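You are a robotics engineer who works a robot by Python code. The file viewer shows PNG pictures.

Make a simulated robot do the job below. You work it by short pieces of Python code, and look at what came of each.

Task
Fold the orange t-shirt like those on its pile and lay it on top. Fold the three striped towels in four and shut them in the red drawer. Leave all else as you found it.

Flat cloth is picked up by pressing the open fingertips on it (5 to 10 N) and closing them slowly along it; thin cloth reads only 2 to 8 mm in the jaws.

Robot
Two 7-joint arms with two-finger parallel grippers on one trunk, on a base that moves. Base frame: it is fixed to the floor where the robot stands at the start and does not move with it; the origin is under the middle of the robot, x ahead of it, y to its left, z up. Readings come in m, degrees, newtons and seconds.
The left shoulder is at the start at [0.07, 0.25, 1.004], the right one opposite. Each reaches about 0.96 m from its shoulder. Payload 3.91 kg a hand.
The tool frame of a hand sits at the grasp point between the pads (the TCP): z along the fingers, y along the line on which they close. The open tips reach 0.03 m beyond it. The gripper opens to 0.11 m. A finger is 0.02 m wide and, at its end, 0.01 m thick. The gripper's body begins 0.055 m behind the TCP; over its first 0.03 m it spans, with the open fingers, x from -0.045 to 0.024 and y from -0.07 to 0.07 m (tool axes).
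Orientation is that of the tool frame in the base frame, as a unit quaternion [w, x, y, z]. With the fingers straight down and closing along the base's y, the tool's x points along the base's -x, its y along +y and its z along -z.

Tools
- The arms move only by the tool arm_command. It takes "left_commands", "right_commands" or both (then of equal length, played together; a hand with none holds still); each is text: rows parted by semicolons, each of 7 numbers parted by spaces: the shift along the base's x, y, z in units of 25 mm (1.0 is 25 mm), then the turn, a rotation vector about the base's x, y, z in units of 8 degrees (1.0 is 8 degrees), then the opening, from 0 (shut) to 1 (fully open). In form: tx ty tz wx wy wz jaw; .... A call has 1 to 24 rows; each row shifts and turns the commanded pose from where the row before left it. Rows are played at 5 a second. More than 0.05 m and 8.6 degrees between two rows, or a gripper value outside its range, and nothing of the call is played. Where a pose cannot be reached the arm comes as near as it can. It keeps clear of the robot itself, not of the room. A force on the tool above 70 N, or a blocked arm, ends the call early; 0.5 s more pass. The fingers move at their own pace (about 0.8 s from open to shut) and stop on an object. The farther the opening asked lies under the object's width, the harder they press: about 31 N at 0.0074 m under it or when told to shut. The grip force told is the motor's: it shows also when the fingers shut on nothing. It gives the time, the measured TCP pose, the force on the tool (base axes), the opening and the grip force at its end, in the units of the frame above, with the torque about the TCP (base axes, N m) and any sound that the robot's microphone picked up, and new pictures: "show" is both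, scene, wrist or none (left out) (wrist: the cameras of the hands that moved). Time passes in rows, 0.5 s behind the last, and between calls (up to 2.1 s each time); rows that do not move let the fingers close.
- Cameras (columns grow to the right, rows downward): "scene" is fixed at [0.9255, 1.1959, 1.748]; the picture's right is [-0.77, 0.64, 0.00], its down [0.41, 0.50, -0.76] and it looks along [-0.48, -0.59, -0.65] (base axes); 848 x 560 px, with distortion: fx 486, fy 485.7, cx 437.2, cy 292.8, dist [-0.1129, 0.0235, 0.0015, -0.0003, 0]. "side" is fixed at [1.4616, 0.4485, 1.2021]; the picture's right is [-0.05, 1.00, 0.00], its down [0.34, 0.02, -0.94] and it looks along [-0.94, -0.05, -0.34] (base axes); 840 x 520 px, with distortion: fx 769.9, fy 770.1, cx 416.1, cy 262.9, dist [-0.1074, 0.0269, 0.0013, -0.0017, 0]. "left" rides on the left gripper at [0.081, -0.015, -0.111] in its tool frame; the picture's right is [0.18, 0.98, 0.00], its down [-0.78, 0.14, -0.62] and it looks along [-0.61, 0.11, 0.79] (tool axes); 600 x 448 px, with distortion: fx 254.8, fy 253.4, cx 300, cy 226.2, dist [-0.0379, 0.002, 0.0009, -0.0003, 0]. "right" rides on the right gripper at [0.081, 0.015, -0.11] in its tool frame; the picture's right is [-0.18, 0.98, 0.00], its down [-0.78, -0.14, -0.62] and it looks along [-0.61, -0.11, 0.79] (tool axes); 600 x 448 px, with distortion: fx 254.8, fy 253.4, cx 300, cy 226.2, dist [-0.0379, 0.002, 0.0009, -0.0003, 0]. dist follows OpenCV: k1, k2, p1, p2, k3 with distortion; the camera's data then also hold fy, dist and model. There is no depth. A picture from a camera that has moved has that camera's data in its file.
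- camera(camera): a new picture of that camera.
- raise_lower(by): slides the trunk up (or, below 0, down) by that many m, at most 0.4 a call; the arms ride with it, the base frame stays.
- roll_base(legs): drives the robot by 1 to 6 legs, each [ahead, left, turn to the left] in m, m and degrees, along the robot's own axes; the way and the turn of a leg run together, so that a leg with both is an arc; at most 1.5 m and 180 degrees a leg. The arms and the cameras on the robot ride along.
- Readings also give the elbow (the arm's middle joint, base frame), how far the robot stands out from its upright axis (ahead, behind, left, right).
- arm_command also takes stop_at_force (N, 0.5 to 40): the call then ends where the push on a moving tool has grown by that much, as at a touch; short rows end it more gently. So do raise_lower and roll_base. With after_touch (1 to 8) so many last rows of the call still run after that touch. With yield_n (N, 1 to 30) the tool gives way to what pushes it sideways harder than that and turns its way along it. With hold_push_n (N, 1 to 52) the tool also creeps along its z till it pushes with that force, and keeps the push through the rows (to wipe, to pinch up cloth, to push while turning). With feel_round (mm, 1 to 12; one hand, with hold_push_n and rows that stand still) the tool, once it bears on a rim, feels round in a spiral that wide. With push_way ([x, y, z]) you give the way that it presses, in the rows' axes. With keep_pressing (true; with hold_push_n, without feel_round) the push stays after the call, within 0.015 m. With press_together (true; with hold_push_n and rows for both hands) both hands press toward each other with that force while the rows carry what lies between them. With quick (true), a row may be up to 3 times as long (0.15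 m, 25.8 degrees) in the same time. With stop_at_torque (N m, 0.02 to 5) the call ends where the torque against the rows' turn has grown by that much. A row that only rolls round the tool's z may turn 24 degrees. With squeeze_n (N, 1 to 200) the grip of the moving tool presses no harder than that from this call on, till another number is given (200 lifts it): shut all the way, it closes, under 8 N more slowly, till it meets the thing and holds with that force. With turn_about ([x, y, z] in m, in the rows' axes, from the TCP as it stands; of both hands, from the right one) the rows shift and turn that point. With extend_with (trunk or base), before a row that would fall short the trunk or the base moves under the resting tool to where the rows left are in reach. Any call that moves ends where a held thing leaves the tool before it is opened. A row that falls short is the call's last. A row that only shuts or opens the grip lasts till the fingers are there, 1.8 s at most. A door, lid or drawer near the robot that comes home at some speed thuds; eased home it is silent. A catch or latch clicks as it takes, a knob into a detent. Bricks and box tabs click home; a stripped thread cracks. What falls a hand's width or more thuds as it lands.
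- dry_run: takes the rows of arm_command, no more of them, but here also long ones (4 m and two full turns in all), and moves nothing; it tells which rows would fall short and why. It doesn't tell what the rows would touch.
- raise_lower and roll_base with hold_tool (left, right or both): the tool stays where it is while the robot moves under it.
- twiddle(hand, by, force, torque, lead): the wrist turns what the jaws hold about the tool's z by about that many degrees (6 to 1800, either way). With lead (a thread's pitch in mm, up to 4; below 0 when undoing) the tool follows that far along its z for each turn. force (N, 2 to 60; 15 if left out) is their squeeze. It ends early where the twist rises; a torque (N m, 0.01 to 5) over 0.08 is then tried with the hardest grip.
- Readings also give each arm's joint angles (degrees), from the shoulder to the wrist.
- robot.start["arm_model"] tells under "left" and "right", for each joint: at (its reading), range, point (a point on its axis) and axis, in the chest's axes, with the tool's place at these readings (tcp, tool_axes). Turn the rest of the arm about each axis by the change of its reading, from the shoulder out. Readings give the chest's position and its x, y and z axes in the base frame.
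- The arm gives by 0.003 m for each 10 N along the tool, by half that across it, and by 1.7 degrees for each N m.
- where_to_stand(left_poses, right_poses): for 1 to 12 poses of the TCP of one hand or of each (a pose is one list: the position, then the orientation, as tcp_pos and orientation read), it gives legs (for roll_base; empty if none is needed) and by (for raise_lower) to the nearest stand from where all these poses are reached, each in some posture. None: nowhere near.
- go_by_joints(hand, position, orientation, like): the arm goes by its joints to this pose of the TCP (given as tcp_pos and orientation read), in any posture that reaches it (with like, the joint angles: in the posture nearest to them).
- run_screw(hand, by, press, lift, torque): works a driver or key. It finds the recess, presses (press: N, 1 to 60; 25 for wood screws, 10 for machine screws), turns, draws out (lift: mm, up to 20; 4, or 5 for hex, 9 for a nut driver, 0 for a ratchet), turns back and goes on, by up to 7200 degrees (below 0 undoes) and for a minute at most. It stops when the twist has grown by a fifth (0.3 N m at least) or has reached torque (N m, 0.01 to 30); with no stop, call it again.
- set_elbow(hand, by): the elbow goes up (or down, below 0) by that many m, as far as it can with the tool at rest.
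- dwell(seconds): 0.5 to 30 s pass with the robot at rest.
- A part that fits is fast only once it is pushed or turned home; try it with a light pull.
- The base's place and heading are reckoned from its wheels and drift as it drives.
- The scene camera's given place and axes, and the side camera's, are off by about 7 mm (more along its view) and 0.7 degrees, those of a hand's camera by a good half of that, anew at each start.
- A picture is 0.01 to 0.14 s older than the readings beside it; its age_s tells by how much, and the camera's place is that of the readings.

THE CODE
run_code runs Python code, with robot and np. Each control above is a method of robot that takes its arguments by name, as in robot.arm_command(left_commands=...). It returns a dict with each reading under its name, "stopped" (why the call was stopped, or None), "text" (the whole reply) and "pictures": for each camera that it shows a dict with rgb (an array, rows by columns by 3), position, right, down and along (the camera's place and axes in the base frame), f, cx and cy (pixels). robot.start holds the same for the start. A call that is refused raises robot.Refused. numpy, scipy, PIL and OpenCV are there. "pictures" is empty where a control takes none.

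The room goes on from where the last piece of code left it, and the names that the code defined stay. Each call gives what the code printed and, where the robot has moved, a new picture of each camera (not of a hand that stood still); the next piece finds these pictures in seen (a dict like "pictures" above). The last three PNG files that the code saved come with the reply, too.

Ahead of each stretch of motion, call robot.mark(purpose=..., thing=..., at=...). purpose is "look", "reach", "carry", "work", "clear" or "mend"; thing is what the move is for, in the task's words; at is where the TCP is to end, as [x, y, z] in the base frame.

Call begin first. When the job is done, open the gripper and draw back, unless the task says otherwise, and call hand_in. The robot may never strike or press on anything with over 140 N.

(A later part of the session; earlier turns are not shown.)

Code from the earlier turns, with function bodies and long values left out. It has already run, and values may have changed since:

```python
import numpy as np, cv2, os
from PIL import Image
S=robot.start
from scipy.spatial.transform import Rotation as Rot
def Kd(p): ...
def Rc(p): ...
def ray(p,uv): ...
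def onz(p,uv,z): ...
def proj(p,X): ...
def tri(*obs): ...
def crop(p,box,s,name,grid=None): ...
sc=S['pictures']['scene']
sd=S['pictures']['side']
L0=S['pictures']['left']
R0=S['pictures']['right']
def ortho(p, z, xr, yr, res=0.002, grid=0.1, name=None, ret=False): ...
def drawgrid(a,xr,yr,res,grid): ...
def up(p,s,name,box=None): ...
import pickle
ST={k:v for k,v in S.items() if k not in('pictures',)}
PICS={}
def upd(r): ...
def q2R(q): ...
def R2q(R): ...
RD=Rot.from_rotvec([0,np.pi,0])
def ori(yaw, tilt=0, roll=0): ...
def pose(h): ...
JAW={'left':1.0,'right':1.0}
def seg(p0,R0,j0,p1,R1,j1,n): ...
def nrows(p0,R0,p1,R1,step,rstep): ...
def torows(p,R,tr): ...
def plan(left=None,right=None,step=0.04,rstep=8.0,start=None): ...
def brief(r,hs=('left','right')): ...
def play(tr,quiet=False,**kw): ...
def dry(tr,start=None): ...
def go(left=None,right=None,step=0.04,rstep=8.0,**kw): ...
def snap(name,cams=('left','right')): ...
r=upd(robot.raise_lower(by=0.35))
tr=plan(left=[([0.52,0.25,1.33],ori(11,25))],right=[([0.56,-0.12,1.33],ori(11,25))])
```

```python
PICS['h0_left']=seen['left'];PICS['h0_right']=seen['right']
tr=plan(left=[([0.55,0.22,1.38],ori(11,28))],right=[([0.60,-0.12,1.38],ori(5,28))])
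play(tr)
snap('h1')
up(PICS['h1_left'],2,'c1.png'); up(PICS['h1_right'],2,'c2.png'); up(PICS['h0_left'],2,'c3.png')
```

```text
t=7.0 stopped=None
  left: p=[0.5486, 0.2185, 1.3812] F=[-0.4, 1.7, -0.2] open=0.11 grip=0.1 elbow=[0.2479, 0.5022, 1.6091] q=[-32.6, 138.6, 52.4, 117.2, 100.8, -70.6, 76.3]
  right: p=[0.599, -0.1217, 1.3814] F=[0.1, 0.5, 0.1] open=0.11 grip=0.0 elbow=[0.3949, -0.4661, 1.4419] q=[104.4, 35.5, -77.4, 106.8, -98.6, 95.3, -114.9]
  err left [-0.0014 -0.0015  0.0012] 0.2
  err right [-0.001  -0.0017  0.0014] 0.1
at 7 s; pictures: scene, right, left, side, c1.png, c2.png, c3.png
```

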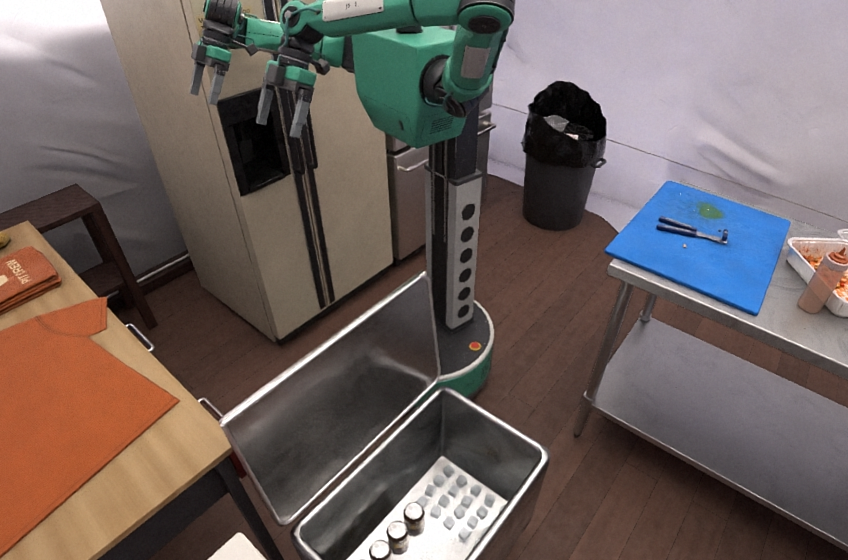

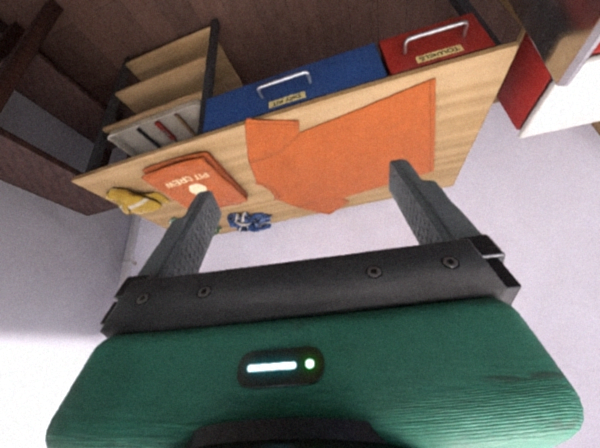

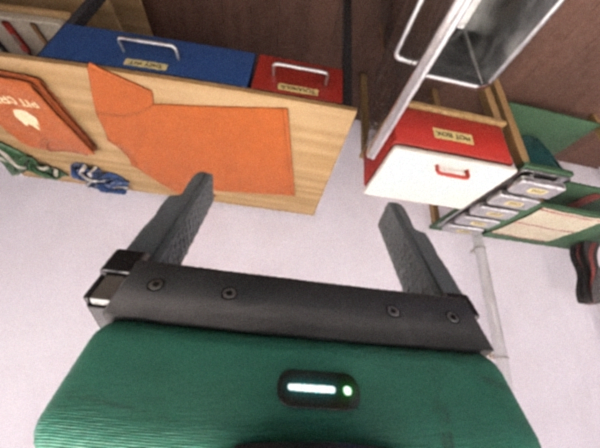

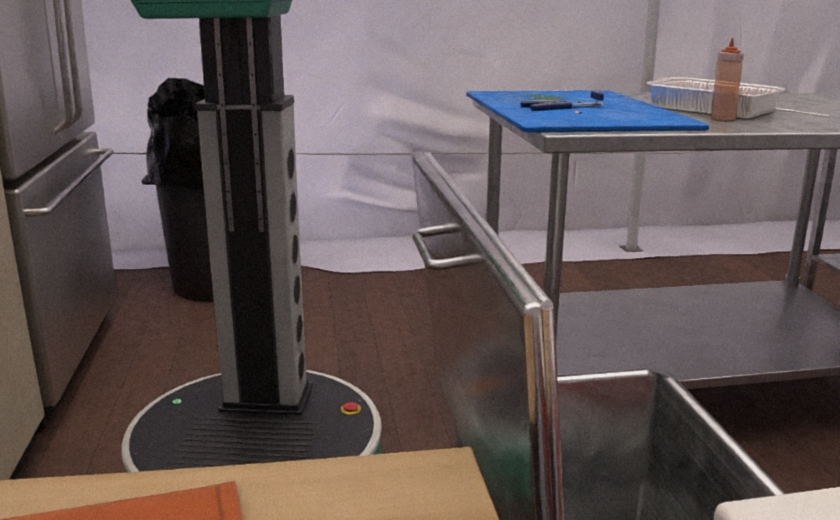

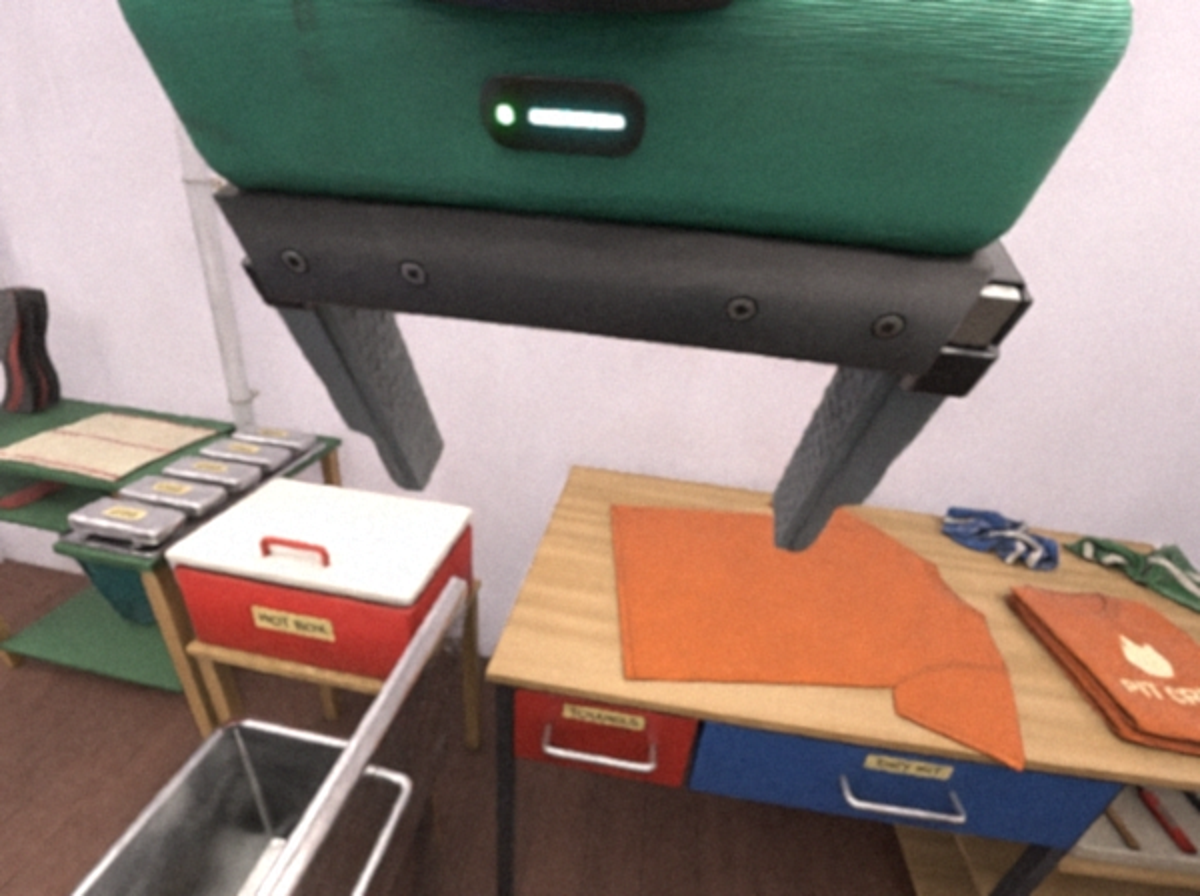

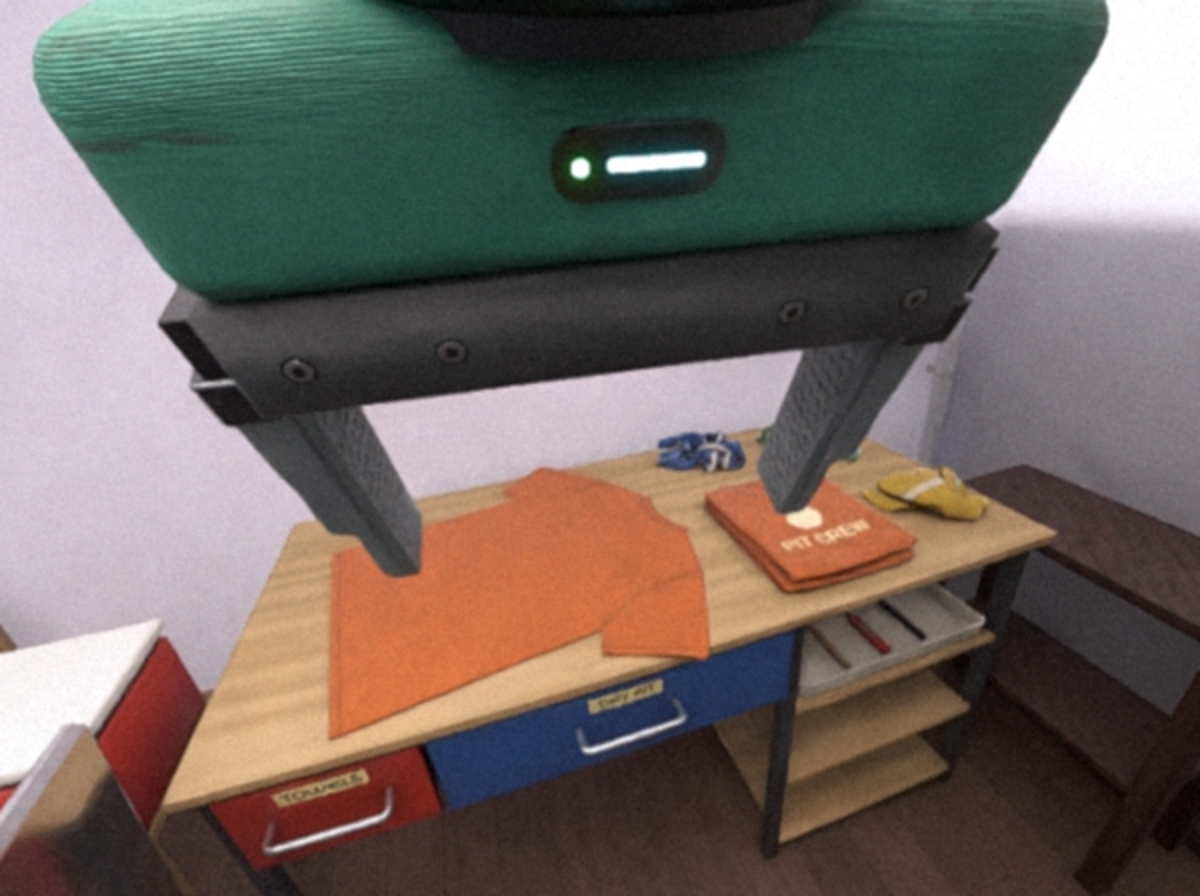

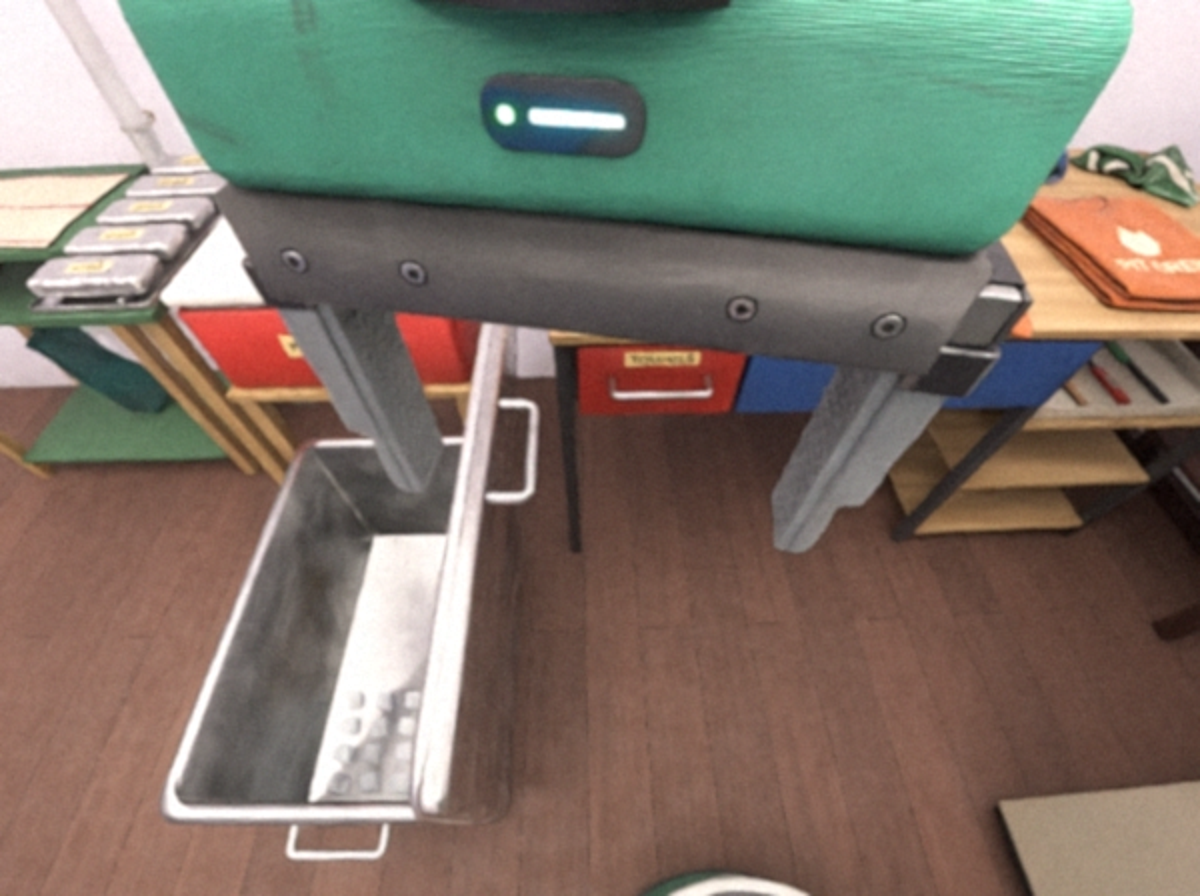

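```python
TH=np.radians(11.1); RT=Rot.from_rotvec([0,0,TH])
def T2B(p): return RT.apply(np.array(p,float))
def B2T(p): return RT.inv().apply(np.array(p,float))
def camT(p):
    q=dict(p)
    for k in('position','right','down','along'): q[k]=B2T(p[k])
    return q
def orthoT(p,z,ur,vr,res=0.002,grid=0.1,name=None,ret=False): return ortho(camT(p),z,ur,vr,res,grid,name,ret)
orthoT(PICS['h1_left'],0.833,(0.85,1.95),(-1.4,0.5),0.0016,0.1,'c1.png')
orthoT(PICS['h1_right'],0.833,(0.85,1.95),(-1.4,0.5),0.0016,0.1,'c2.png')
up(PICS['h1_left'],6,'c3.png',(430,130,600,300))
```

```text
at 7 s; pictures: c1.png, c2.png, c3.png
```

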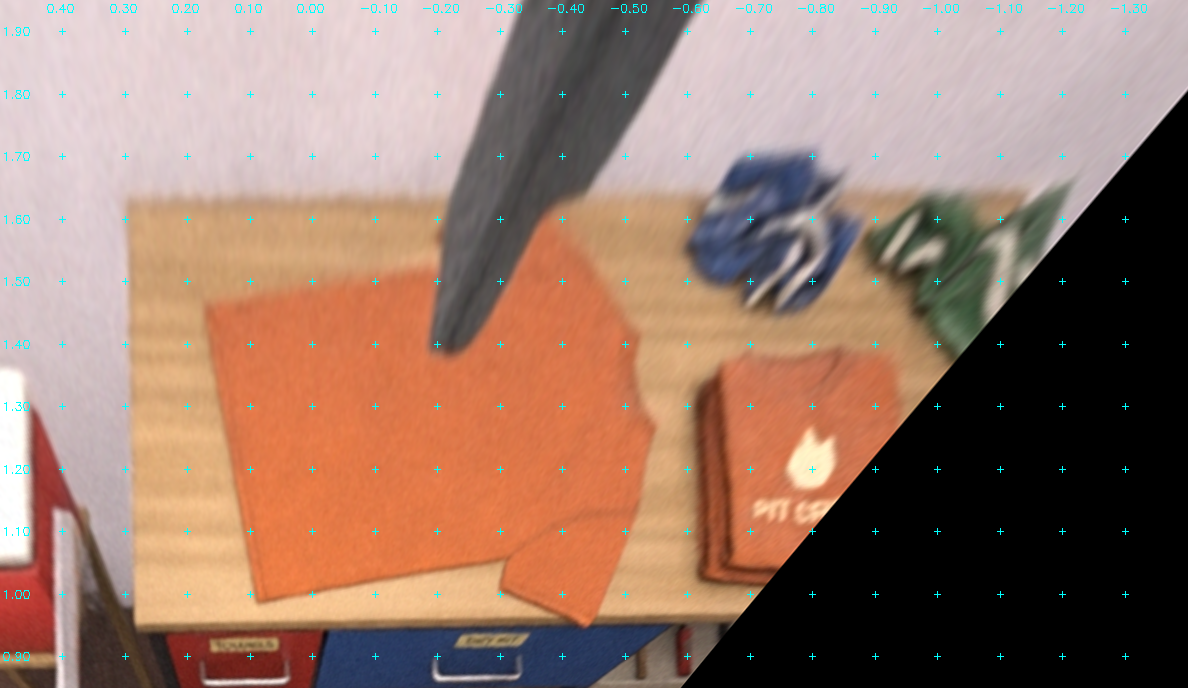

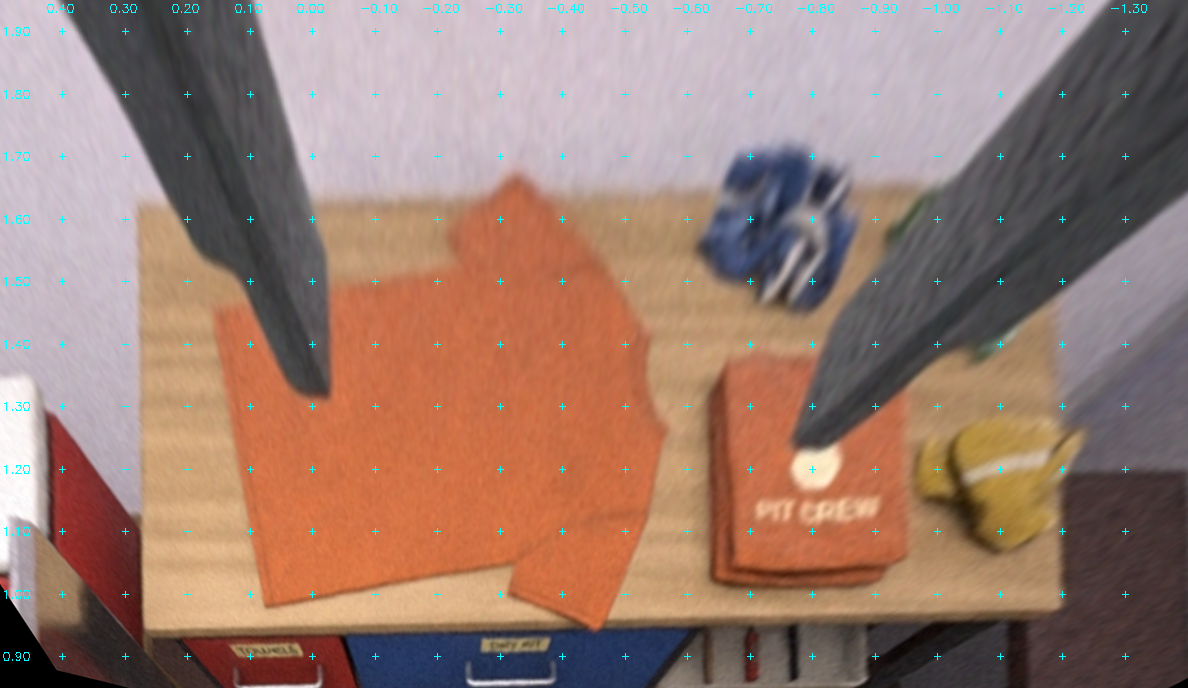

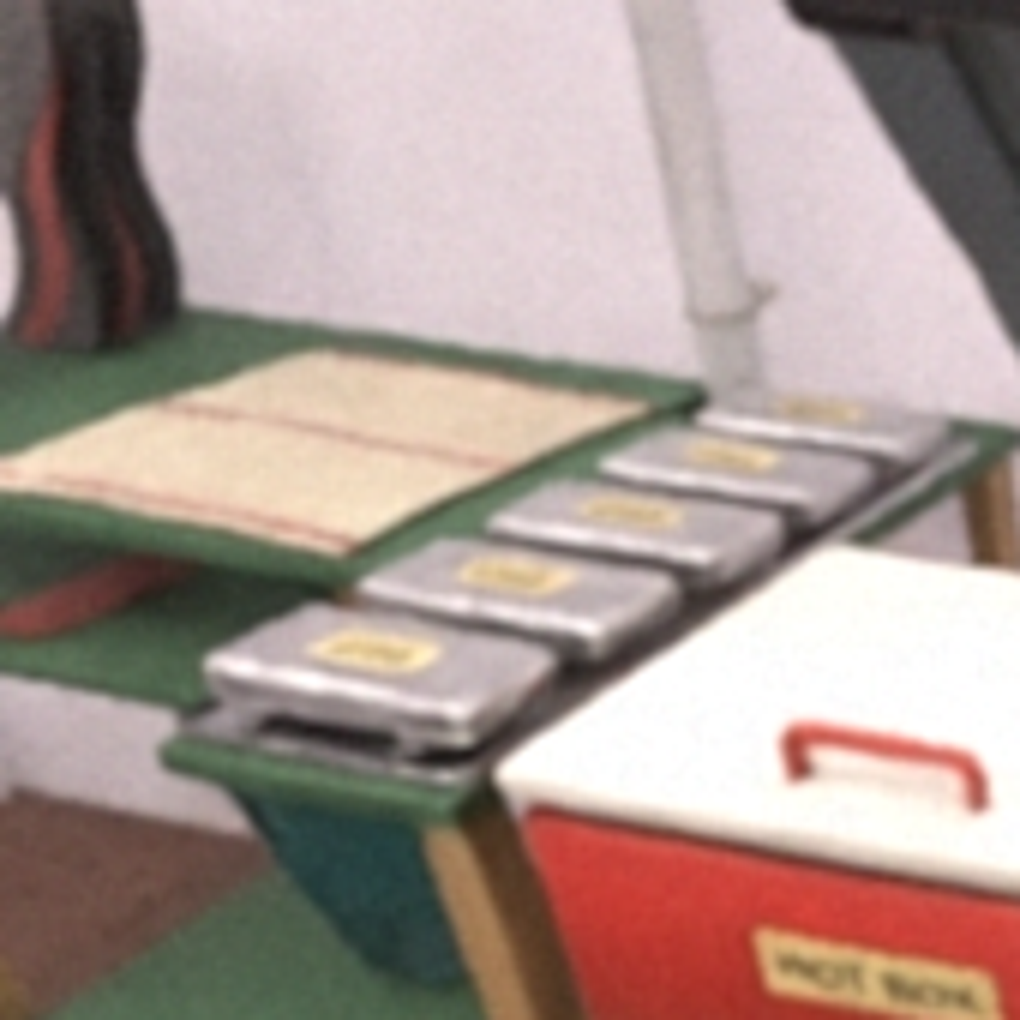

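```python
sc1=seen['scene'];sd1=seen['side']
b,e=tri((sc1,(475,346)),(sd1,(350,408)));print('button',b,e)
print('col front corners',onz(sd1,(222,408),b[2]-0.01),onz(sd1,(297,412),b[2]-0.01))
print('col sleeve top',tri((sc1,(459,185)),(sd1,(284,104))))
hl,hr,h0l,h0r=PICS['h1_left'],PICS['h1_right'],PICS['h0_left'],PICS['h0_right']
def U(x,y): return (599.5-(x+.5)/2,447.5-(y+.5)/2)   # from the turned 2x pictures
for nm,obs in {
 'hem near':[(hl,U(626,679)),(hr,U(329,739)),(sc,(179,400.5)),(sd,(235,482))],
 'hem near w':[(hl,U(626,679)),(hr,U(329,739))],
 'sleeve tip w':[(hl,U(1023,770)),(hr,U(709,659))],
 'sleeve tip':[(hl,U(1023,770)),(hr,U(709,659)),(sc,(107,297))],
 'table corner':[(hl,U(487,675)),(hr,U(163,806)),(sd,(470,447))],
 'left leg foot':[(h0l,U(576,550)),(R0,U(348,580))],
 'mid leg foot':[(h0l,U(900,538)),(hr,U(770,856)),(R0,U(733,446))],
 'fridge corner':[(h0l,U(998,803)),(R0,U(910,710))],
 'red handle L':[(hl,U(547,750)),(hr,U(267,851)),(h0l,U(614,395))],
 'red handle R':[(hl,U(653,768)),(hr,U(387,815)),(h0l,U(709,395))],
 'red front bottom R':[(hl,U(684,788)),(hr,U(441,812)),(h0l,U(733,413))],
 'lid handle a':[(h0l,U(530,405)),(hl,U(406,778))],
 }.items():
    X,e=tri(*obs); print(nm,B2T(X),e)
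print(B2T(onz(h0l,U(530,497),0.86)))
```

```text
button [-0.0848  0.2159  0.2772] [0.007, 0.007]
col front corners [-0.0916 -0.0952  0.2672] [-0.0856  0.086   0.2672]
col sleeve top (array([-0.0673,  0.1044,  0.9778]), [0.0056, 0.0056])
hem near [0.993  0.0841 0.8258] [0.0021, 0.0056, 0.0064, 0.0048]
hem near w [1.     0.0861 0.8137] [0.0023, 0.0023]
sleeve tip w [ 0.9769 -0.4761  0.7918] [0.0038, 0.0038]
sleeve tip [ 0.9543 -0.4599  0.8215] [0.0081, 0.0065, 0.0046]
table corner [0.9561 0.2835 0.8199] [0.0022, 0.0049, 0.0032]
left leg foot [ 1.014   0.2761 -0.0284] [0.0022, 0.0022]
mid leg foot [ 1.0243 -0.6731 -0.0101] [0.0049, 0.0037, 0.0037]
fridge corner [ 0.371  -0.6745 -0.0278] [0.008, 0.008]
red handle L [0.9338 0.1856 0.7133] [0.0018, 0.0037, 0.0019]
red handle R [0.9397 0.0292 0.7083] [0.0039, 0.0033, 0.0007]
red front bottom R [ 0.9672 -0.0293  0.6333] [0.0037, 0.001, 0.0032]
lid handle a [0.7464 0.291  0.9059] [0.0027, 0.0027]
[0.6537 0.2877 0.86  ]
at 7 s; pictures: none, as the robot has not moved
```

```python
from scipy.optimize import least_squares
AM=S['arm_model']
def fk(h,q):
    m=AM[h]; R=np.eye(3); t=np.zeros(3); pts=[]
    for i in range(7):
        p=np.array(m['point'][i]); a=np.array(m['axis'][i]); a=a/np.linalg.norm(a)
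        pts.append(R@p+t)
        Ri=cv2.Rodrigues(a*np.radians(q[i]-m['at'][i]))[0]
        t=R@(p-Ri@p)+t; R=R@Ri
    return R@np.array(m['tcp'])+t, R@np.array(m['tool_axes']).T, np.array(pts)
def chest(u,v,hd,z):
    Rc_=Rot.from_euler('z',hd,degrees=True).as_matrix(); return np.array([u,v,z])+Rc_@np.array([.004,.003,0]),Rc_
def ik(h,p,R,ch,q0,w=0.0005):
    pc=ch[1].T@(np.array(p)-ch[0]); Rt=ch[1].T@R.as_matrix()
    rg=np.array(AM[h]['range']); q0=np.clip(np.array(q0,float),rg[:,0]+2.1,rg[:,1]-2.1)
    def f(q):
        a,b,_=fk(h,q); return np.r_[(a-pc),0.2*cv2.Rodrigues(b@Rt.T)[0].ravel(),w*np.radians(q-q0)]
    s=least_squares(f,q0,bounds=(rg[:,0]+2,rg[:,1]-2),x_scale=30,max_nfev=60)
    pts=fk(h,s.x)[2]@ch[1].T+ch[0]
    return s.x,np.linalg.norm(s.fun[:3]),np.degrees(np.linalg.norm(s.fun[3:6])/.2),pts[3]
for h in('left','right'):
    p,R,pts=fk(h,ST[h+'_joint angles']); print(np.array(ST['chest axes']).T@p+ST['chest position'],ST[h+'_tcp_pos'])
    print(np.linalg.norm(pts[3]-pts[1]),np.linalg.norm(pts[5]-pts[3]),np.linalg.norm(p-pts[5]))
for u in(0.72,0.78):
  for z in(1.15,1.25,1.35):
    ch=chest(u,-0.18,0,z); print('stand',u,z)
    for h,p,R in[('left',(1.02,0.07,.85),ori(10)),('right',(1.0,-0.38,.85),ori(10)),('left',(1.21,0.1,.85),ori(10,-35)),('right',(1.43,-0.3,.86),ori(10,-35)),('left',(1.45,0.14,.85),ori(10)),('right',(1.60,-0.28,.85),ori(10)),('right',(1.60,-0.28,.85),ori(10,20)),('right',(1.15,-0.36,.86),ori(10,35))]:
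        q,e,er,el=ik(h,p,R,ch,ST[h+'_joint angles']); print('  ',h,p,round(e,3),round(er,1),q.round(0),el.round(2))
```

```text
[0.5452 0.2179 1.3838] [0.5486, 0.2185, 1.3812]
0.40053636708121154 0.3705832623785691 0.19000128905954292
[ 0.5951 -0.123   1.3829] [0.599, -0.1217, 1.3814]
0.4005501358265929 0.3705573159151109 0.19000468617843858
stand 0.72 1.15
   left (1.02, 0.07, 0.85) 0.02 5.0 [-64. 132.  32. 142.  76. -54.  98.] [1.04 0.36 1.26]
   right (1.0, -0.38, 0.85) 0.027 7.0 [  42.   51.  -66.  142. -113.  105. -107.] [ 0.97 -0.73  0.96]
   left (1.21, 0.1, 0.85) 0.013 3.4 [-64. 145.  28.  99. 140. -66.  36.] [1.1  0.29 1.28]
   right (1.43, -0.3, 0.86) 0.003 0.7 [  81.   -4.  -99.   15.  -78.  113. -170.] [ 1.18 -0.38  1.09]
   left (1.45, 0.14, 0.85) 0.057 10.7 [-64. 145.  31.  84. 121. -42.  37.] [1.1  0.29 1.28]
   right (1.6, -0.28, 0.85) 0.033 8.9 [  82.   -4.  -94.   13.  -90.   73. -170.] [ 1.18 -0.38  1.1 ]
   right (1.6, -0.28, 0.85) 0.0 0.0 [  80.   -2.  -83.   17. -103.   63. -170.] [ 1.18 -0.39  1.08]
   right (1.15, -0.36, 0.86) 0.0 0.0 [  70.   55.  -99.  142. -152.   79.  -96.] [ 1.02 -0.75  1.06]
stand 0.72 1.25
   left (1.02, 0.07, 0.85) 0.037 4.8 [-64. 145.  11. 140.  45. -31. 123.] [1.1  0.3  1.38]
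   right (1.0, -0.38, 0.85) 0.0 0.0 [  61.   54. -108.  140. -133.   79.  -97.] [ 1.01 -0.74  1.12]
   left (1.21, 0.1, 0.85) 0.063 13.0 [-64. 145.  19. 105. 140. -47.  33.] [1.1  0.3  1.38]
   right (1.43, -0.3, 0.86) 0.015 4.1 [  73.   -4.  -91.   14.  -90.  104. -170.] [ 1.17 -0.38  1.13]
   left (1.45, 0.14, 0.85) 0.113 15.0 [-64. 145.  22.  90. 120. -27.  39.] [1.1  0.29 1.38]
   right (1.6, -0.28, 0.85) 0.045 11.4 [  75.   -5.  -97.   11.  -90.   64. -170.] [ 1.17 -0.37  1.15]
   right (1.6, -0.28, 0.85) 0.013 2.9 [  74.   -4.  -99.   12.  -90.   50. -170.] [ 1.17 -0.38  1.14]
   right (1.15, -0.36, 0.86) 0.003 2.5 [  71.   50. -115.  132. -162.   70.  -87.] [ 1.04 -0.72  1.15]
stand 0.72 1.35
   left (1.02, 0.07, 0.85) 0.118 9.2 [-64. 145.   3. 134.  38. -19. 125.] [1.09 0.3  1.48]
   right (1.0, -0.38, 0.85) 0.0 0.0 [  52.   50. -111.  127. -143.   71.  -98.] [ 1.   -0.72  1.18]
   left (1.21, 0.1, 0.85) 0.133 20.4 [-64. 145.  12. 109. 138. -32.  30.] [1.1  0.3  1.48]
   right (1.43, -0.3, 0.86) 0.033 9.1 [  66.   -4.  -94.   13.  -90.   93. -170.] [ 1.15 -0.38  1.19]
   left (1.45, 0.14, 0.85) 0.187 17.0 [-64. 145.  16.  95. 117. -18.  42.] [1.1  0.3  1.48]
   right (1.6, -0.28, 0.85) 0.066 14.9 [  68.   -5. -100.   10.  -90.   53. -170.] [ 1.16 -0.37  1.2 ]
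   right (1.6, -0.28, 0.85) 0.038 6.7 [  66.   -6. -102.    9.  -90.   39. -170.] [ 1.15 -0.37  1.19]
   right (1.15, -0.36, 0.86) 0.01 8.4 [  73.   39. -129.  119. -162.   62.  -76.] [ 1.09 -0.67  1.25]
stand 0.78 1.15
   left (1.02, 0.07, 0.85) 0.049 12.8 [-64. 137.  26. 142.  81. -47.  97.] [1.13 0.34 1.27]
   right (1.0, -0.38, 0.85) 0.055 14.4 [  33.   46.  -62.  142. -113.  113. -104.] [ 1.02 -0.7   0.91]
   left (1.21, 0.1, 0.85) 0.0 0.0 [-64. 143.  28. 107. 137. -64.  41.] [1.15 0.31 1.28]
   right (1.43, -0.3, 0.86) 0.0 0.0 [  78.   12.  -88.   50.  -82.  113. -149.] [ 1.24 -0.49  1.07]
   left (1.45, 0.14, 0.85) 0.026 5.2 [-64. 145.  30.  88. 119. -45.  41.] [1.16 0.29 1.28]
   right (1.6, -0.28, 0.85) 0.002 0.6 [  82.   -3.  -93.   16.  -90.   81. -170.] [ 1.24 -0.39  1.09]
   right (1.6, -0.28, 0.85) 0.0 0.0 [  79.   14.  -88.   52. -109.   66. -149.] [ 1.24 -0.5   1.08]
   right (1.15, -0.36, 0.86) 0.042 5.8 [  31.   48.  -60.  142. -155.   95. -117.] [ 1.   -0.71  0.91]
stand 0.78 1.25
   left (1.02, 0.07, 0.85) 0.048 9.2 [-64. 145.   6. 142.  42. -26. 124.] [1.15 0.3  1.38]
   right (1.0, -0.38, 0.85) 0.02 3.6 [  23.   53.  -74.  142. -142.   95. -109.] [ 0.95 -0.74  1.02]
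   left (1.21, 0.1, 0.85) 0.049 9.6 [-64. 145.  17. 111. 137. -44.  35.] [1.16 0.3  1.38]
   right (1.43, -0.3, 0.86) 0.0 0.0 [  70.    7.  -86.   38.  -91.  108. -157.] [ 1.23 -0.46  1.11]
   left (1.45, 0.14, 0.85) 0.083 11.1 [-64. 145.  21.  95. 117. -28.  44.] [1.16 0.3  1.38]
   right (1.6, -0.28, 0.85) 0.013 3.5 [  75.   -4.  -96.   14.  -90.   71. -170.] [ 1.23 -0.38  1.14]
   right (1.6, -0.28, 0.85) 0.0 0.0 [  72.    9.  -90.   42. -109.   57. -152.] [ 1.23 -0.47  1.13]
   right (1.15, -0.36, 0.86) 0.009 6.2 [  89.   35. -141.  139. -162.   74.  -61.] [ 1.18 -0.65  1.23]
stand 0.78 1.35
   left (1.02, 0.07, 0.85) 0.0 0.0 [-12.  50. -42. 131.  25. -85.  66.] [0.81 0.37 1.09]
   right (1.0, -0.38, 0.85) 0.0 0.0 [  47.   51. -114.  133. -152.   73.  -92.] [ 1.04 -0.73  1.16]
   left (1.21, 0.1, 0.85) 0.122 17.4 [-64. 145.   9. 114. 136. -29.  33.] [1.15 0.3  1.48]
   right (1.43, -0.3, 0.86) 0.005 1.4 [  64.   -4.  -93.   15.  -90.   98. -170.] [ 1.21 -0.38  1.18]
   left (1.45, 0.14, 0.85) 0.16 14.0 [-64. 145.  14.  99. 113. -17.  47.] [1.16 0.3  1.48]
   right (1.6, -0.28, 0.85) 0.032 7.8 [  67.   -5.  -99.   11.  -90.   59. -170.] [ 1.22 -0.37  1.2 ]
   right (1.6, -0.28, 0.85) 0.0 0.0 [  64.   -4.  -86.   13. -106.   47. -169.] [ 1.21 -0.38  1.18]
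   right (1.15, -0.36, 0.86) 0.014 11.3 [  81.   25. -145.  125. -162.   70.  -55.] [ 1.21 -0.59  1.28]
at 7 s; pictures: none, as the robot has not moved
```

```python
QN=[70,45,-90,110,80,-85,70]
for u in(0.68,0.76):
  for z in(1.12,1.22):
    ch=chest(u,-0.2,0,z); print('stand',u,z)
    for h,p,R in[('left',(1.02,0.06,.85),ori(10)),('left',(1.02,0.06,.85),ori(10,25)),('left',(1.02,0.06,.85),ori(-80)),('right',(1.0,-0.38,.85),ori(10)),('right',(1.0,-0.38,.85),ori(10,25)),('right',(1.0,-0.38,.85),ori(100)),
       ('left',(1.19,0.1,.85),ori(10,-35)),('right',(1.41,-0.3,.86),ori(10,-30)),('left',(1.44,0.14,.85),ori(10)),('right',(1.59,-0.28,.85),ori(10)),('right',(1.59,-0.28,.85),ori(10,20)),('right',(1.19,-0.36,.86),ori(10,40))]:
        q,e,er,el=ik(h,p,R,ch,QN); print('  ',h,p,round(e,3),round(er,1),q.round(0),el.round(2))
```

```text
stand 0.68 1.12
   left (1.02, 0.06, 0.85) 0.005 1.2 [ 117.   57. -139.  142.   79.  -63.   91.] [0.96 0.38 1.21]
   left (1.02, 0.06, 0.85) 0.049 10.9 [ 117.   48. -145.  142.   58.  -62.  110.] [1.01 0.34 1.23]
   left (1.02, 0.06, 0.85) 0.005 1.2 [ 120.   55. -143.  142.   80.  -60.    1.] [0.96 0.37 1.23]
   right (1.0, -0.38, 0.85) 0.01 2.7 [ 60.  50. -77. 142.  73. -99.  79.] [ 0.99 -0.74  0.99]
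   right (1.0, -0.38, 0.85) 0.055 12.6 [  46.   45.  -67.  142.   49. -105.   73.] [ 0.97 -0.72  0.92]
   right (1.0, -0.38, 0.85) 0.01 2.7 [ 67.  51. -84. 142.  74. -95. -10.] [ 1.   -0.74  1.02]
   left (1.19, 0.1, 0.85) 0.0 0.0 [  75.   51.  -86.   92.  108. -104.   54.] [1.01 0.35 1.06]
   right (1.41, -0.3, 0.86) 0.003 0.8 [  82.   -9.  -86.    6.   87. -112.    6.] [ 1.14 -0.36  1.07]
   left (1.44, 0.14, 0.85) 0.0 0.0 [ 81.  34. -85.  56.  84. -86.  32.] [1.09 0.26 1.07]
   right (1.59, -0.28, 0.85) 0.048 12.5 [ 83.  -8. -76.   6.  74. -72.   4.] [ 1.14 -0.37  1.08]
   right (1.59, -0.28, 0.85) 0.015 3.5 [ 82.  -9. -75.   6.  71. -60.   5.] [ 1.14 -0.37  1.07]
   right (1.19, -0.36, 0.86) 0.0 0.0 [ 67.  51. -87. 133.  31. -78.  76.] [ 1.   -0.74  1.02]
stand 0.68 1.22
   left (1.02, 0.06, 0.85) 0.0 0.0 [ 60.  65. -95. 136.  58. -78.  86.] [0.91 0.4  1.13]
   left (1.02, 0.06, 0.85) 0.013 1.3 [  93.   49. -145.  142.   22.  -71.  125.] [1.02 0.35 1.22]
   left (1.02, 0.06, 0.85) 0.0 0.0 [  70.   64. -106.  136.   59.  -74.   -2.] [0.93 0.4  1.15]
   right (1.0, -0.38, 0.85) 0.0 0.0 [ 61.  51. -98. 138.  55. -84.  80.] [ 0.98 -0.75  1.09]
   right (1.0, -0.38, 0.85) 0.021 2.0 [ 39.  53. -87. 142.  19. -86.  79.] [ 0.91 -0.76  1.02]
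   right (1.0, -0.38, 0.85) 0.0 0.0 [  74.   49. -112.  138.   57.  -76.   -5.] [ 1.02 -0.74  1.14]
   left (1.19, 0.1, 0.85) 0.0 0.0 [ 67.  47. -89.  86. 102. -97.  48.] [1.01 0.33 1.11]
   right (1.41, -0.3, 0.86) 0.013 3.5 [  75.   -9.  -89.    6.   88. -103.    6.] [ 1.13 -0.37  1.12]
   left (1.44, 0.14, 0.85) 0.0 0.0 [ 74.  30. -86.  49.  82. -77.  29.] [1.09 0.24 1.12]
   right (1.59, -0.28, 0.85) 0.059 14.3 [ 76.  -8. -88.   6.  84. -63.   5.] [ 1.13 -0.37  1.13]
   right (1.59, -0.28, 0.85) 0.028 5.8 [ 75.  -8. -80.   6.  74. -51.   6.] [ 1.13 -0.37  1.12]
   right (1.19, -0.36, 0.86) 0.0 0.0 [ 59.  49. -94. 125.  18. -70.  80.] [ 0.99 -0.74  1.08]
stand 0.76 1.12
   left (1.02, 0.06, 0.85) 0.045 12.1 [ 118.   55. -145.  142.   88.  -60.   87.] [1.05 0.37 1.22]
   left (1.02, 0.06, 0.85) 0.09 22.1 [ 113.   41. -145.  142.   67.  -63.  112.] [1.12 0.31 1.23]
   left (1.02, 0.06, 0.85) 0.045 12.1 [ 118.   55. -145.  142.   88.  -60.   -3.] [1.05 0.37 1.22]
   right (1.0, -0.38, 0.85) 0.049 13.1 [  46.   42.  -67.  142.   76. -113.   84.] [ 1.06 -0.7   0.91]
   right (1.0, -0.38, 0.85) 0.092 22.8 [  61.   32.  -92.  142.   56. -113.  100.] [ 1.14 -0.64  0.95]
   right (1.0, -0.38, 0.85) 0.049 13.1 [  46.   42.  -67.  142.   76. -113.   -6.] [ 1.06 -0.7   0.91]
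   left (1.19, 0.1, 0.85) 0.0 0.0 [  74.   59.  -88.  108.  109. -100.   60.] [1.05 0.38 1.06]
   right (1.41, -0.3, 0.86) 0.0 0.0 [  79.   13.  -84.   56.   96. -112.   35.] [ 1.22 -0.52  1.05]
   left (1.44, 0.14, 0.85) 0.0 0.0 [ 79.  46. -84.  79.  83. -86.  43.] [1.12 0.32 1.07]
   right (1.59, -0.28, 0.85) 0.006 1.6 [ 83. -10. -77.   6.  75. -83.   6.] [ 1.22 -0.36  1.08]
   right (1.59, -0.28, 0.85) 0.0 0.0 [ 81.  11. -88.  48.  73. -67.  30.] [ 1.22 -0.5   1.06]
   right (1.19, -0.36, 0.86) 0.014 1.8 [ 58.  51. -82. 142.  27. -87.  78.] [ 1.06 -0.74  0.98]
stand 0.76 1.22
   left (1.02, 0.06, 0.85) 0.018 3.9 [  96.   54. -145.  142.   53.  -58.  106.] [1.08 0.37 1.23]
   left (1.02, 0.06, 0.85) 0.06 4.1 [  79.   45. -145.  142.   14.  -81.  132.] [1.11 0.33 1.15]
   left (1.02, 0.06, 0.85) 0.018 3.9 [  96.   54. -145.  142.   53.  -58.   16.] [1.08 0.37 1.23]
   right (1.0, -0.38, 0.85) 0.022 4.6 [ 43.  49. -87. 142.  49. -95.  81.] [ 1.02 -0.74  1.02]
   right (1.0, -0.38, 0.85) 0.061 5.6 [  51.   42. -118.  142.    7.  -95.  102.] [ 1.06 -0.7   1.02]
   right (1.0, -0.38, 0.85) 0.022 4.6 [  64.   47. -110.  142.   53.  -83.    0.] [ 1.08 -0.73  1.09]
   left (1.19, 0.1, 0.85) 0.0 0.0 [ 68.  56. -94. 102. 102. -91.  55.] [1.06 0.37 1.13]
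   right (1.41, -0.3, 0.86) 0.0 0.0 [  72.   10.  -87.   48.   92. -105.   29.] [ 1.21 -0.5   1.1 ]
   left (1.44, 0.14, 0.85) 0.0 0.0 [ 70.  43. -84.  73.  78. -78.  41.] [1.12 0.31 1.12]
   right (1.59, -0.28, 0.85) 0.015 3.9 [ 76.  -9. -82.   6.  78. -73.   6.] [ 1.21 -0.36  1.13]
   right (1.59, -0.28, 0.85) 0.0 0.0 [ 75.   7. -91.  39.  73. -59.  27.] [ 1.22 -0.47  1.12]
   right (1.19, -0.36, 0.86) 0.0 0.0 [ 55.  51. -98. 136.   9. -77.  87.] [ 1.05 -0.75  1.07]
at 7 s; pictures: none, as the robot has not moved
```

```python
def chestB(): return np.array(ST['chest position']),np.array(ST['chest axes']).T
tg={'left':([0.45,0.20,1.24],ori(0,6)),'right':([0.45,-0.20,1.24],ori(0,6))}
for h in('right','left'):
    q,e,er,el=ik(h,*tg[h],chestB(),[85,50,-95,115,80,-85,70]); print(h,q.round(0),e,er,el)
    robot.mark(purpose='reach',thing='orange t-shirt',at=tg[h][0])
    r=upd(robot.go_by_joints(hand=h,position=tg[h][0],orientation=R2q(tg[h][1]),like=[float(x) for x in q])); brief(r)
print(ST['stands out'])
```

```text
right [ 91.  51. -77. 129.  93. -99.  77.] 7.576651876490542e-07 0.0 [ 0.3358 -0.5519  1.3615]
t=9.7 stopped=stopped (right hand): the arm was blocked; the commanded pose is now the measured one
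  left: p=[0.5439, 0.2244, 1.3823] F=[-0.5, 1.6, -0.5] open=0.11 grip=0.1 elbow=[0.2511, 0.4969, 1.6122] q=[-32.9, 139.7, 52.8, 116.8, 101.2, -70.7, 76.7]
  right: p=[0.4874, 0.0175, 1.422] F=[1.4, 0.4, 0.7] open=0.11 grip=0.0 elbow=[0.3839, -0.4939, 1.3949] q=[96.6, 40.5, -73.6, 111.3, -51.6, 49.2, -71.4]
left [ 91.  50. -78. 128.  93. -99.  78.] 5.036629198784637e-07 0.0 [0.3393 0.5527 1.3608]
t=15.8 stopped=None
  left: p=[0.4501, 0.2006, 1.2399] F=[0.1, 0.5, 0.0] open=0.11 grip=0.1 elbow=[0.343, 0.5439, 1.3561] q=[89.6, 49.8, -75.7, 128.2, 92.6, -100.2, 78.0]
  right: p=[0.4881, 0.0189, 1.421] F=[1.0, 0.5, 0.8] open=0.11 grip=0.0 elbow=[0.3861, -0.4921, 1.396] q=[96.6, 40.0, -73.8, 111.1, -51.5, 49.0, -71.4]
[0.56, 0.29, 0.63, 0.56]
at 16 s; hardest press of base, trunk or arm so far: 49 N; pictures: scene, right, left, side
```

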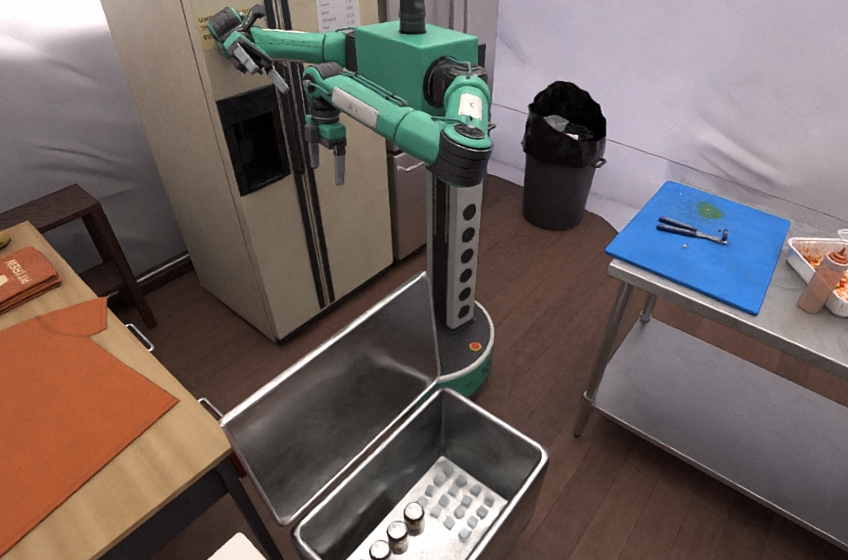

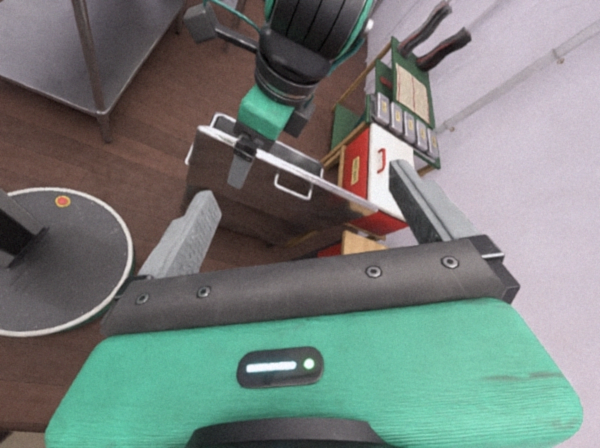

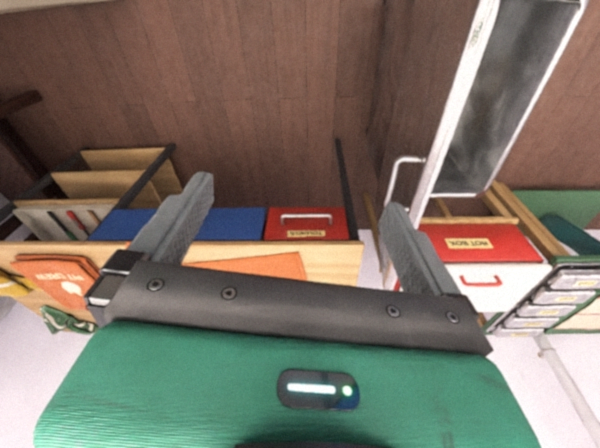

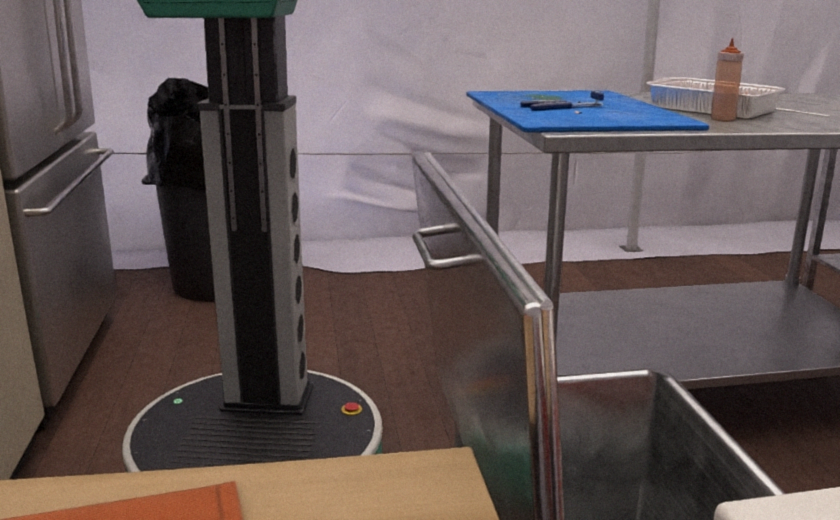

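```python
print(ST['robot x, y, heading'],ST['chest axes'],B2T(ST['right_elbow']))
sc2=seen['scene']
a=np.hstack([sc['rgb'][:360,90:420],sc2['rgb'][:360,90:420]])
Image.fromarray(a).resize((1320,720),Image.BICUBIC).save('c1.png')
print('door bottom corner',[B2T(x) if i==0 else x for i,x in enumerate(tri((sc,(277,339)),(R0,U(910,710)),(h0l,U(998,803))))])
for z in (0,0.05,0.1): print(z,B2T(onz(sc,(277,339),z)),B2T(onz(R0,U(910,710),z)),B2T(onz(h0l,U(998,803),z)))
```

```text
[-0.0018, 0.0027, -0.0] [[1.0, 0.0003, -0.0004], [-0.0003, 1.0, -0.0068], [0.0004, 0.0068, 1.0]] [ 0.2841 -0.5572  1.396 ]
door bottom corner [array([ 0.3761, -0.6102,  0.0851]), [0.0114, 0.0071, 0.0134]]
0 [ 0.3408 -0.7065 -0.    ] [ 0.3661 -0.6643  0.    ] [ 0.3769 -0.6501  0.    ]
0.05 [ 0.3636 -0.6578  0.05  ] [ 0.3683 -0.6349  0.05  ] [ 0.3766 -0.6173  0.05  ]
0.1 [ 0.3864 -0.6091  0.1   ] [ 0.3705 -0.6056  0.1   ] [ 0.3763 -0.5844  0.1   ]
at 16 s; hardest press of base, trunk or arm so far: 49 N; pictures: c1.png
```

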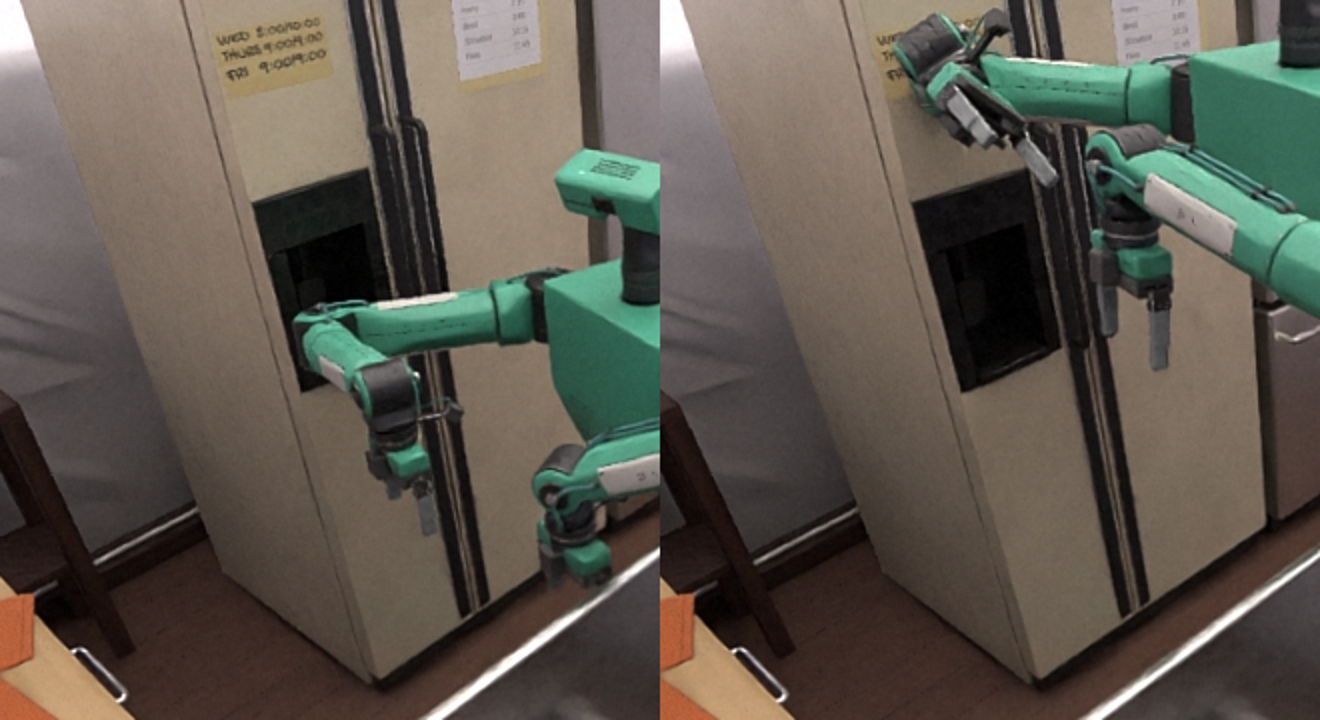

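```python
def basepose():
    x,y,h=ST['robot x, y, heading']; p=B2T([x,y,0]); return p[0],p[1],h-np.degrees(TH)
def leg(a,b):
    d=np.array(b[:2])-np.array(a[:2]); h=np.radians(a[2]); d=np.array([[np.cos(h),np.sin(h)],[-np.sin(h),np.cos(h)]])@d
    t=np.radians(b[2]-a[2])
    V=np.eye(2) if abs(t)<1e-4 else np.array([[np.sin(t),-(1-np.cos(t))],[1-np.cos(t),np.sin(t)]])/t
    al=np.linalg.solve(V,d); return [round(float(al[0]),4),round(float(al[1]),4),round(float(np.degrees(t)),2)]
def drive(*tgs,**kw):
    a=basepose(); legs=[]
    for b in tgs: legs.append(leg(a,b)); a=b
    r=upd(robot.roll_base(legs=legs,**kw)); print('legs',legs,'stopped',r['stopped'],'now',np.round(basepose(),3)); return r
robot.mark(purpose='reach',thing='orange t-shirt',at=T2B([1.03,-0.02,1.24]).tolist())
r=drive((0.14,0.02,0),(0.58,-0.20,0)); print(r['text'])
```

```text
legs [[0.1392, 0.0306, 11.1], [0.44, -0.22, 0.0]] stopped stopped in leg 1: the robot was blocked (right forearm on something outside, right, 1.44 m up); the commanded pose is now the measured one now [  0.004   0.002 -10.9  ]
clock: 19.6
left_tcp_pos: [0.4535, 0.201, 1.2397]
left_orientation: [0.052, -0.002, 0.999, 0.0]
left_contact_force: [0.0, 0.5, 0.0]
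left_moment: [-0.08, 0.0, -0.01]
left_opening: 0.11
left_gripper_force: 0.0
left_joint angles: [89.5, 50.5, -75.5, 128.6, 92.7, -100.0, 77.7]
left_elbow: [0.339, 0.5501, 1.3559]
right_tcp_pos: [0.4919, 0.0258, 1.4208]
right_orientation: [-0.23, 0.299, 0.8, 0.466]
right_contact_force: [0.9, -0.1, 0.7]
right_moment: [-0.08, 0.04, 0.11]
right_opening: 0.11
right_gripper_force: 0.1
right_joint angles: [97.3, 38.8, -74.4, 111.1, -52.6, 48.1, -69.9]
right_elbow: [0.396, -0.4809, 1.3999]
the right forearm leant on something, up to 47 N
trunk travel left (down, up): [-0.788, 0.152]
robot x, y, heading: [0.0033, 0.0031, 0.2]
stands out: [0.56, 0.29, 0.62, 0.56]
chest position: [0.0064, 0.0037, 1.353]
chest axes: [[1.0, 0.0058, -0.0028], [-0.0058, 1.0, -0.0016], [0.0028, 0.0017, 1.0]]
hardest press of base, trunk or arm so far: 49 N
stops so far: 2
stopped in leg 1: the robot was blocked (right forearm on something outside, right, 1.44 m up); the commanded pose is now the measured one
at 20 s; hardest press of base, trunk or arm so far: 49 N; pictures: scene, right, left, side
```

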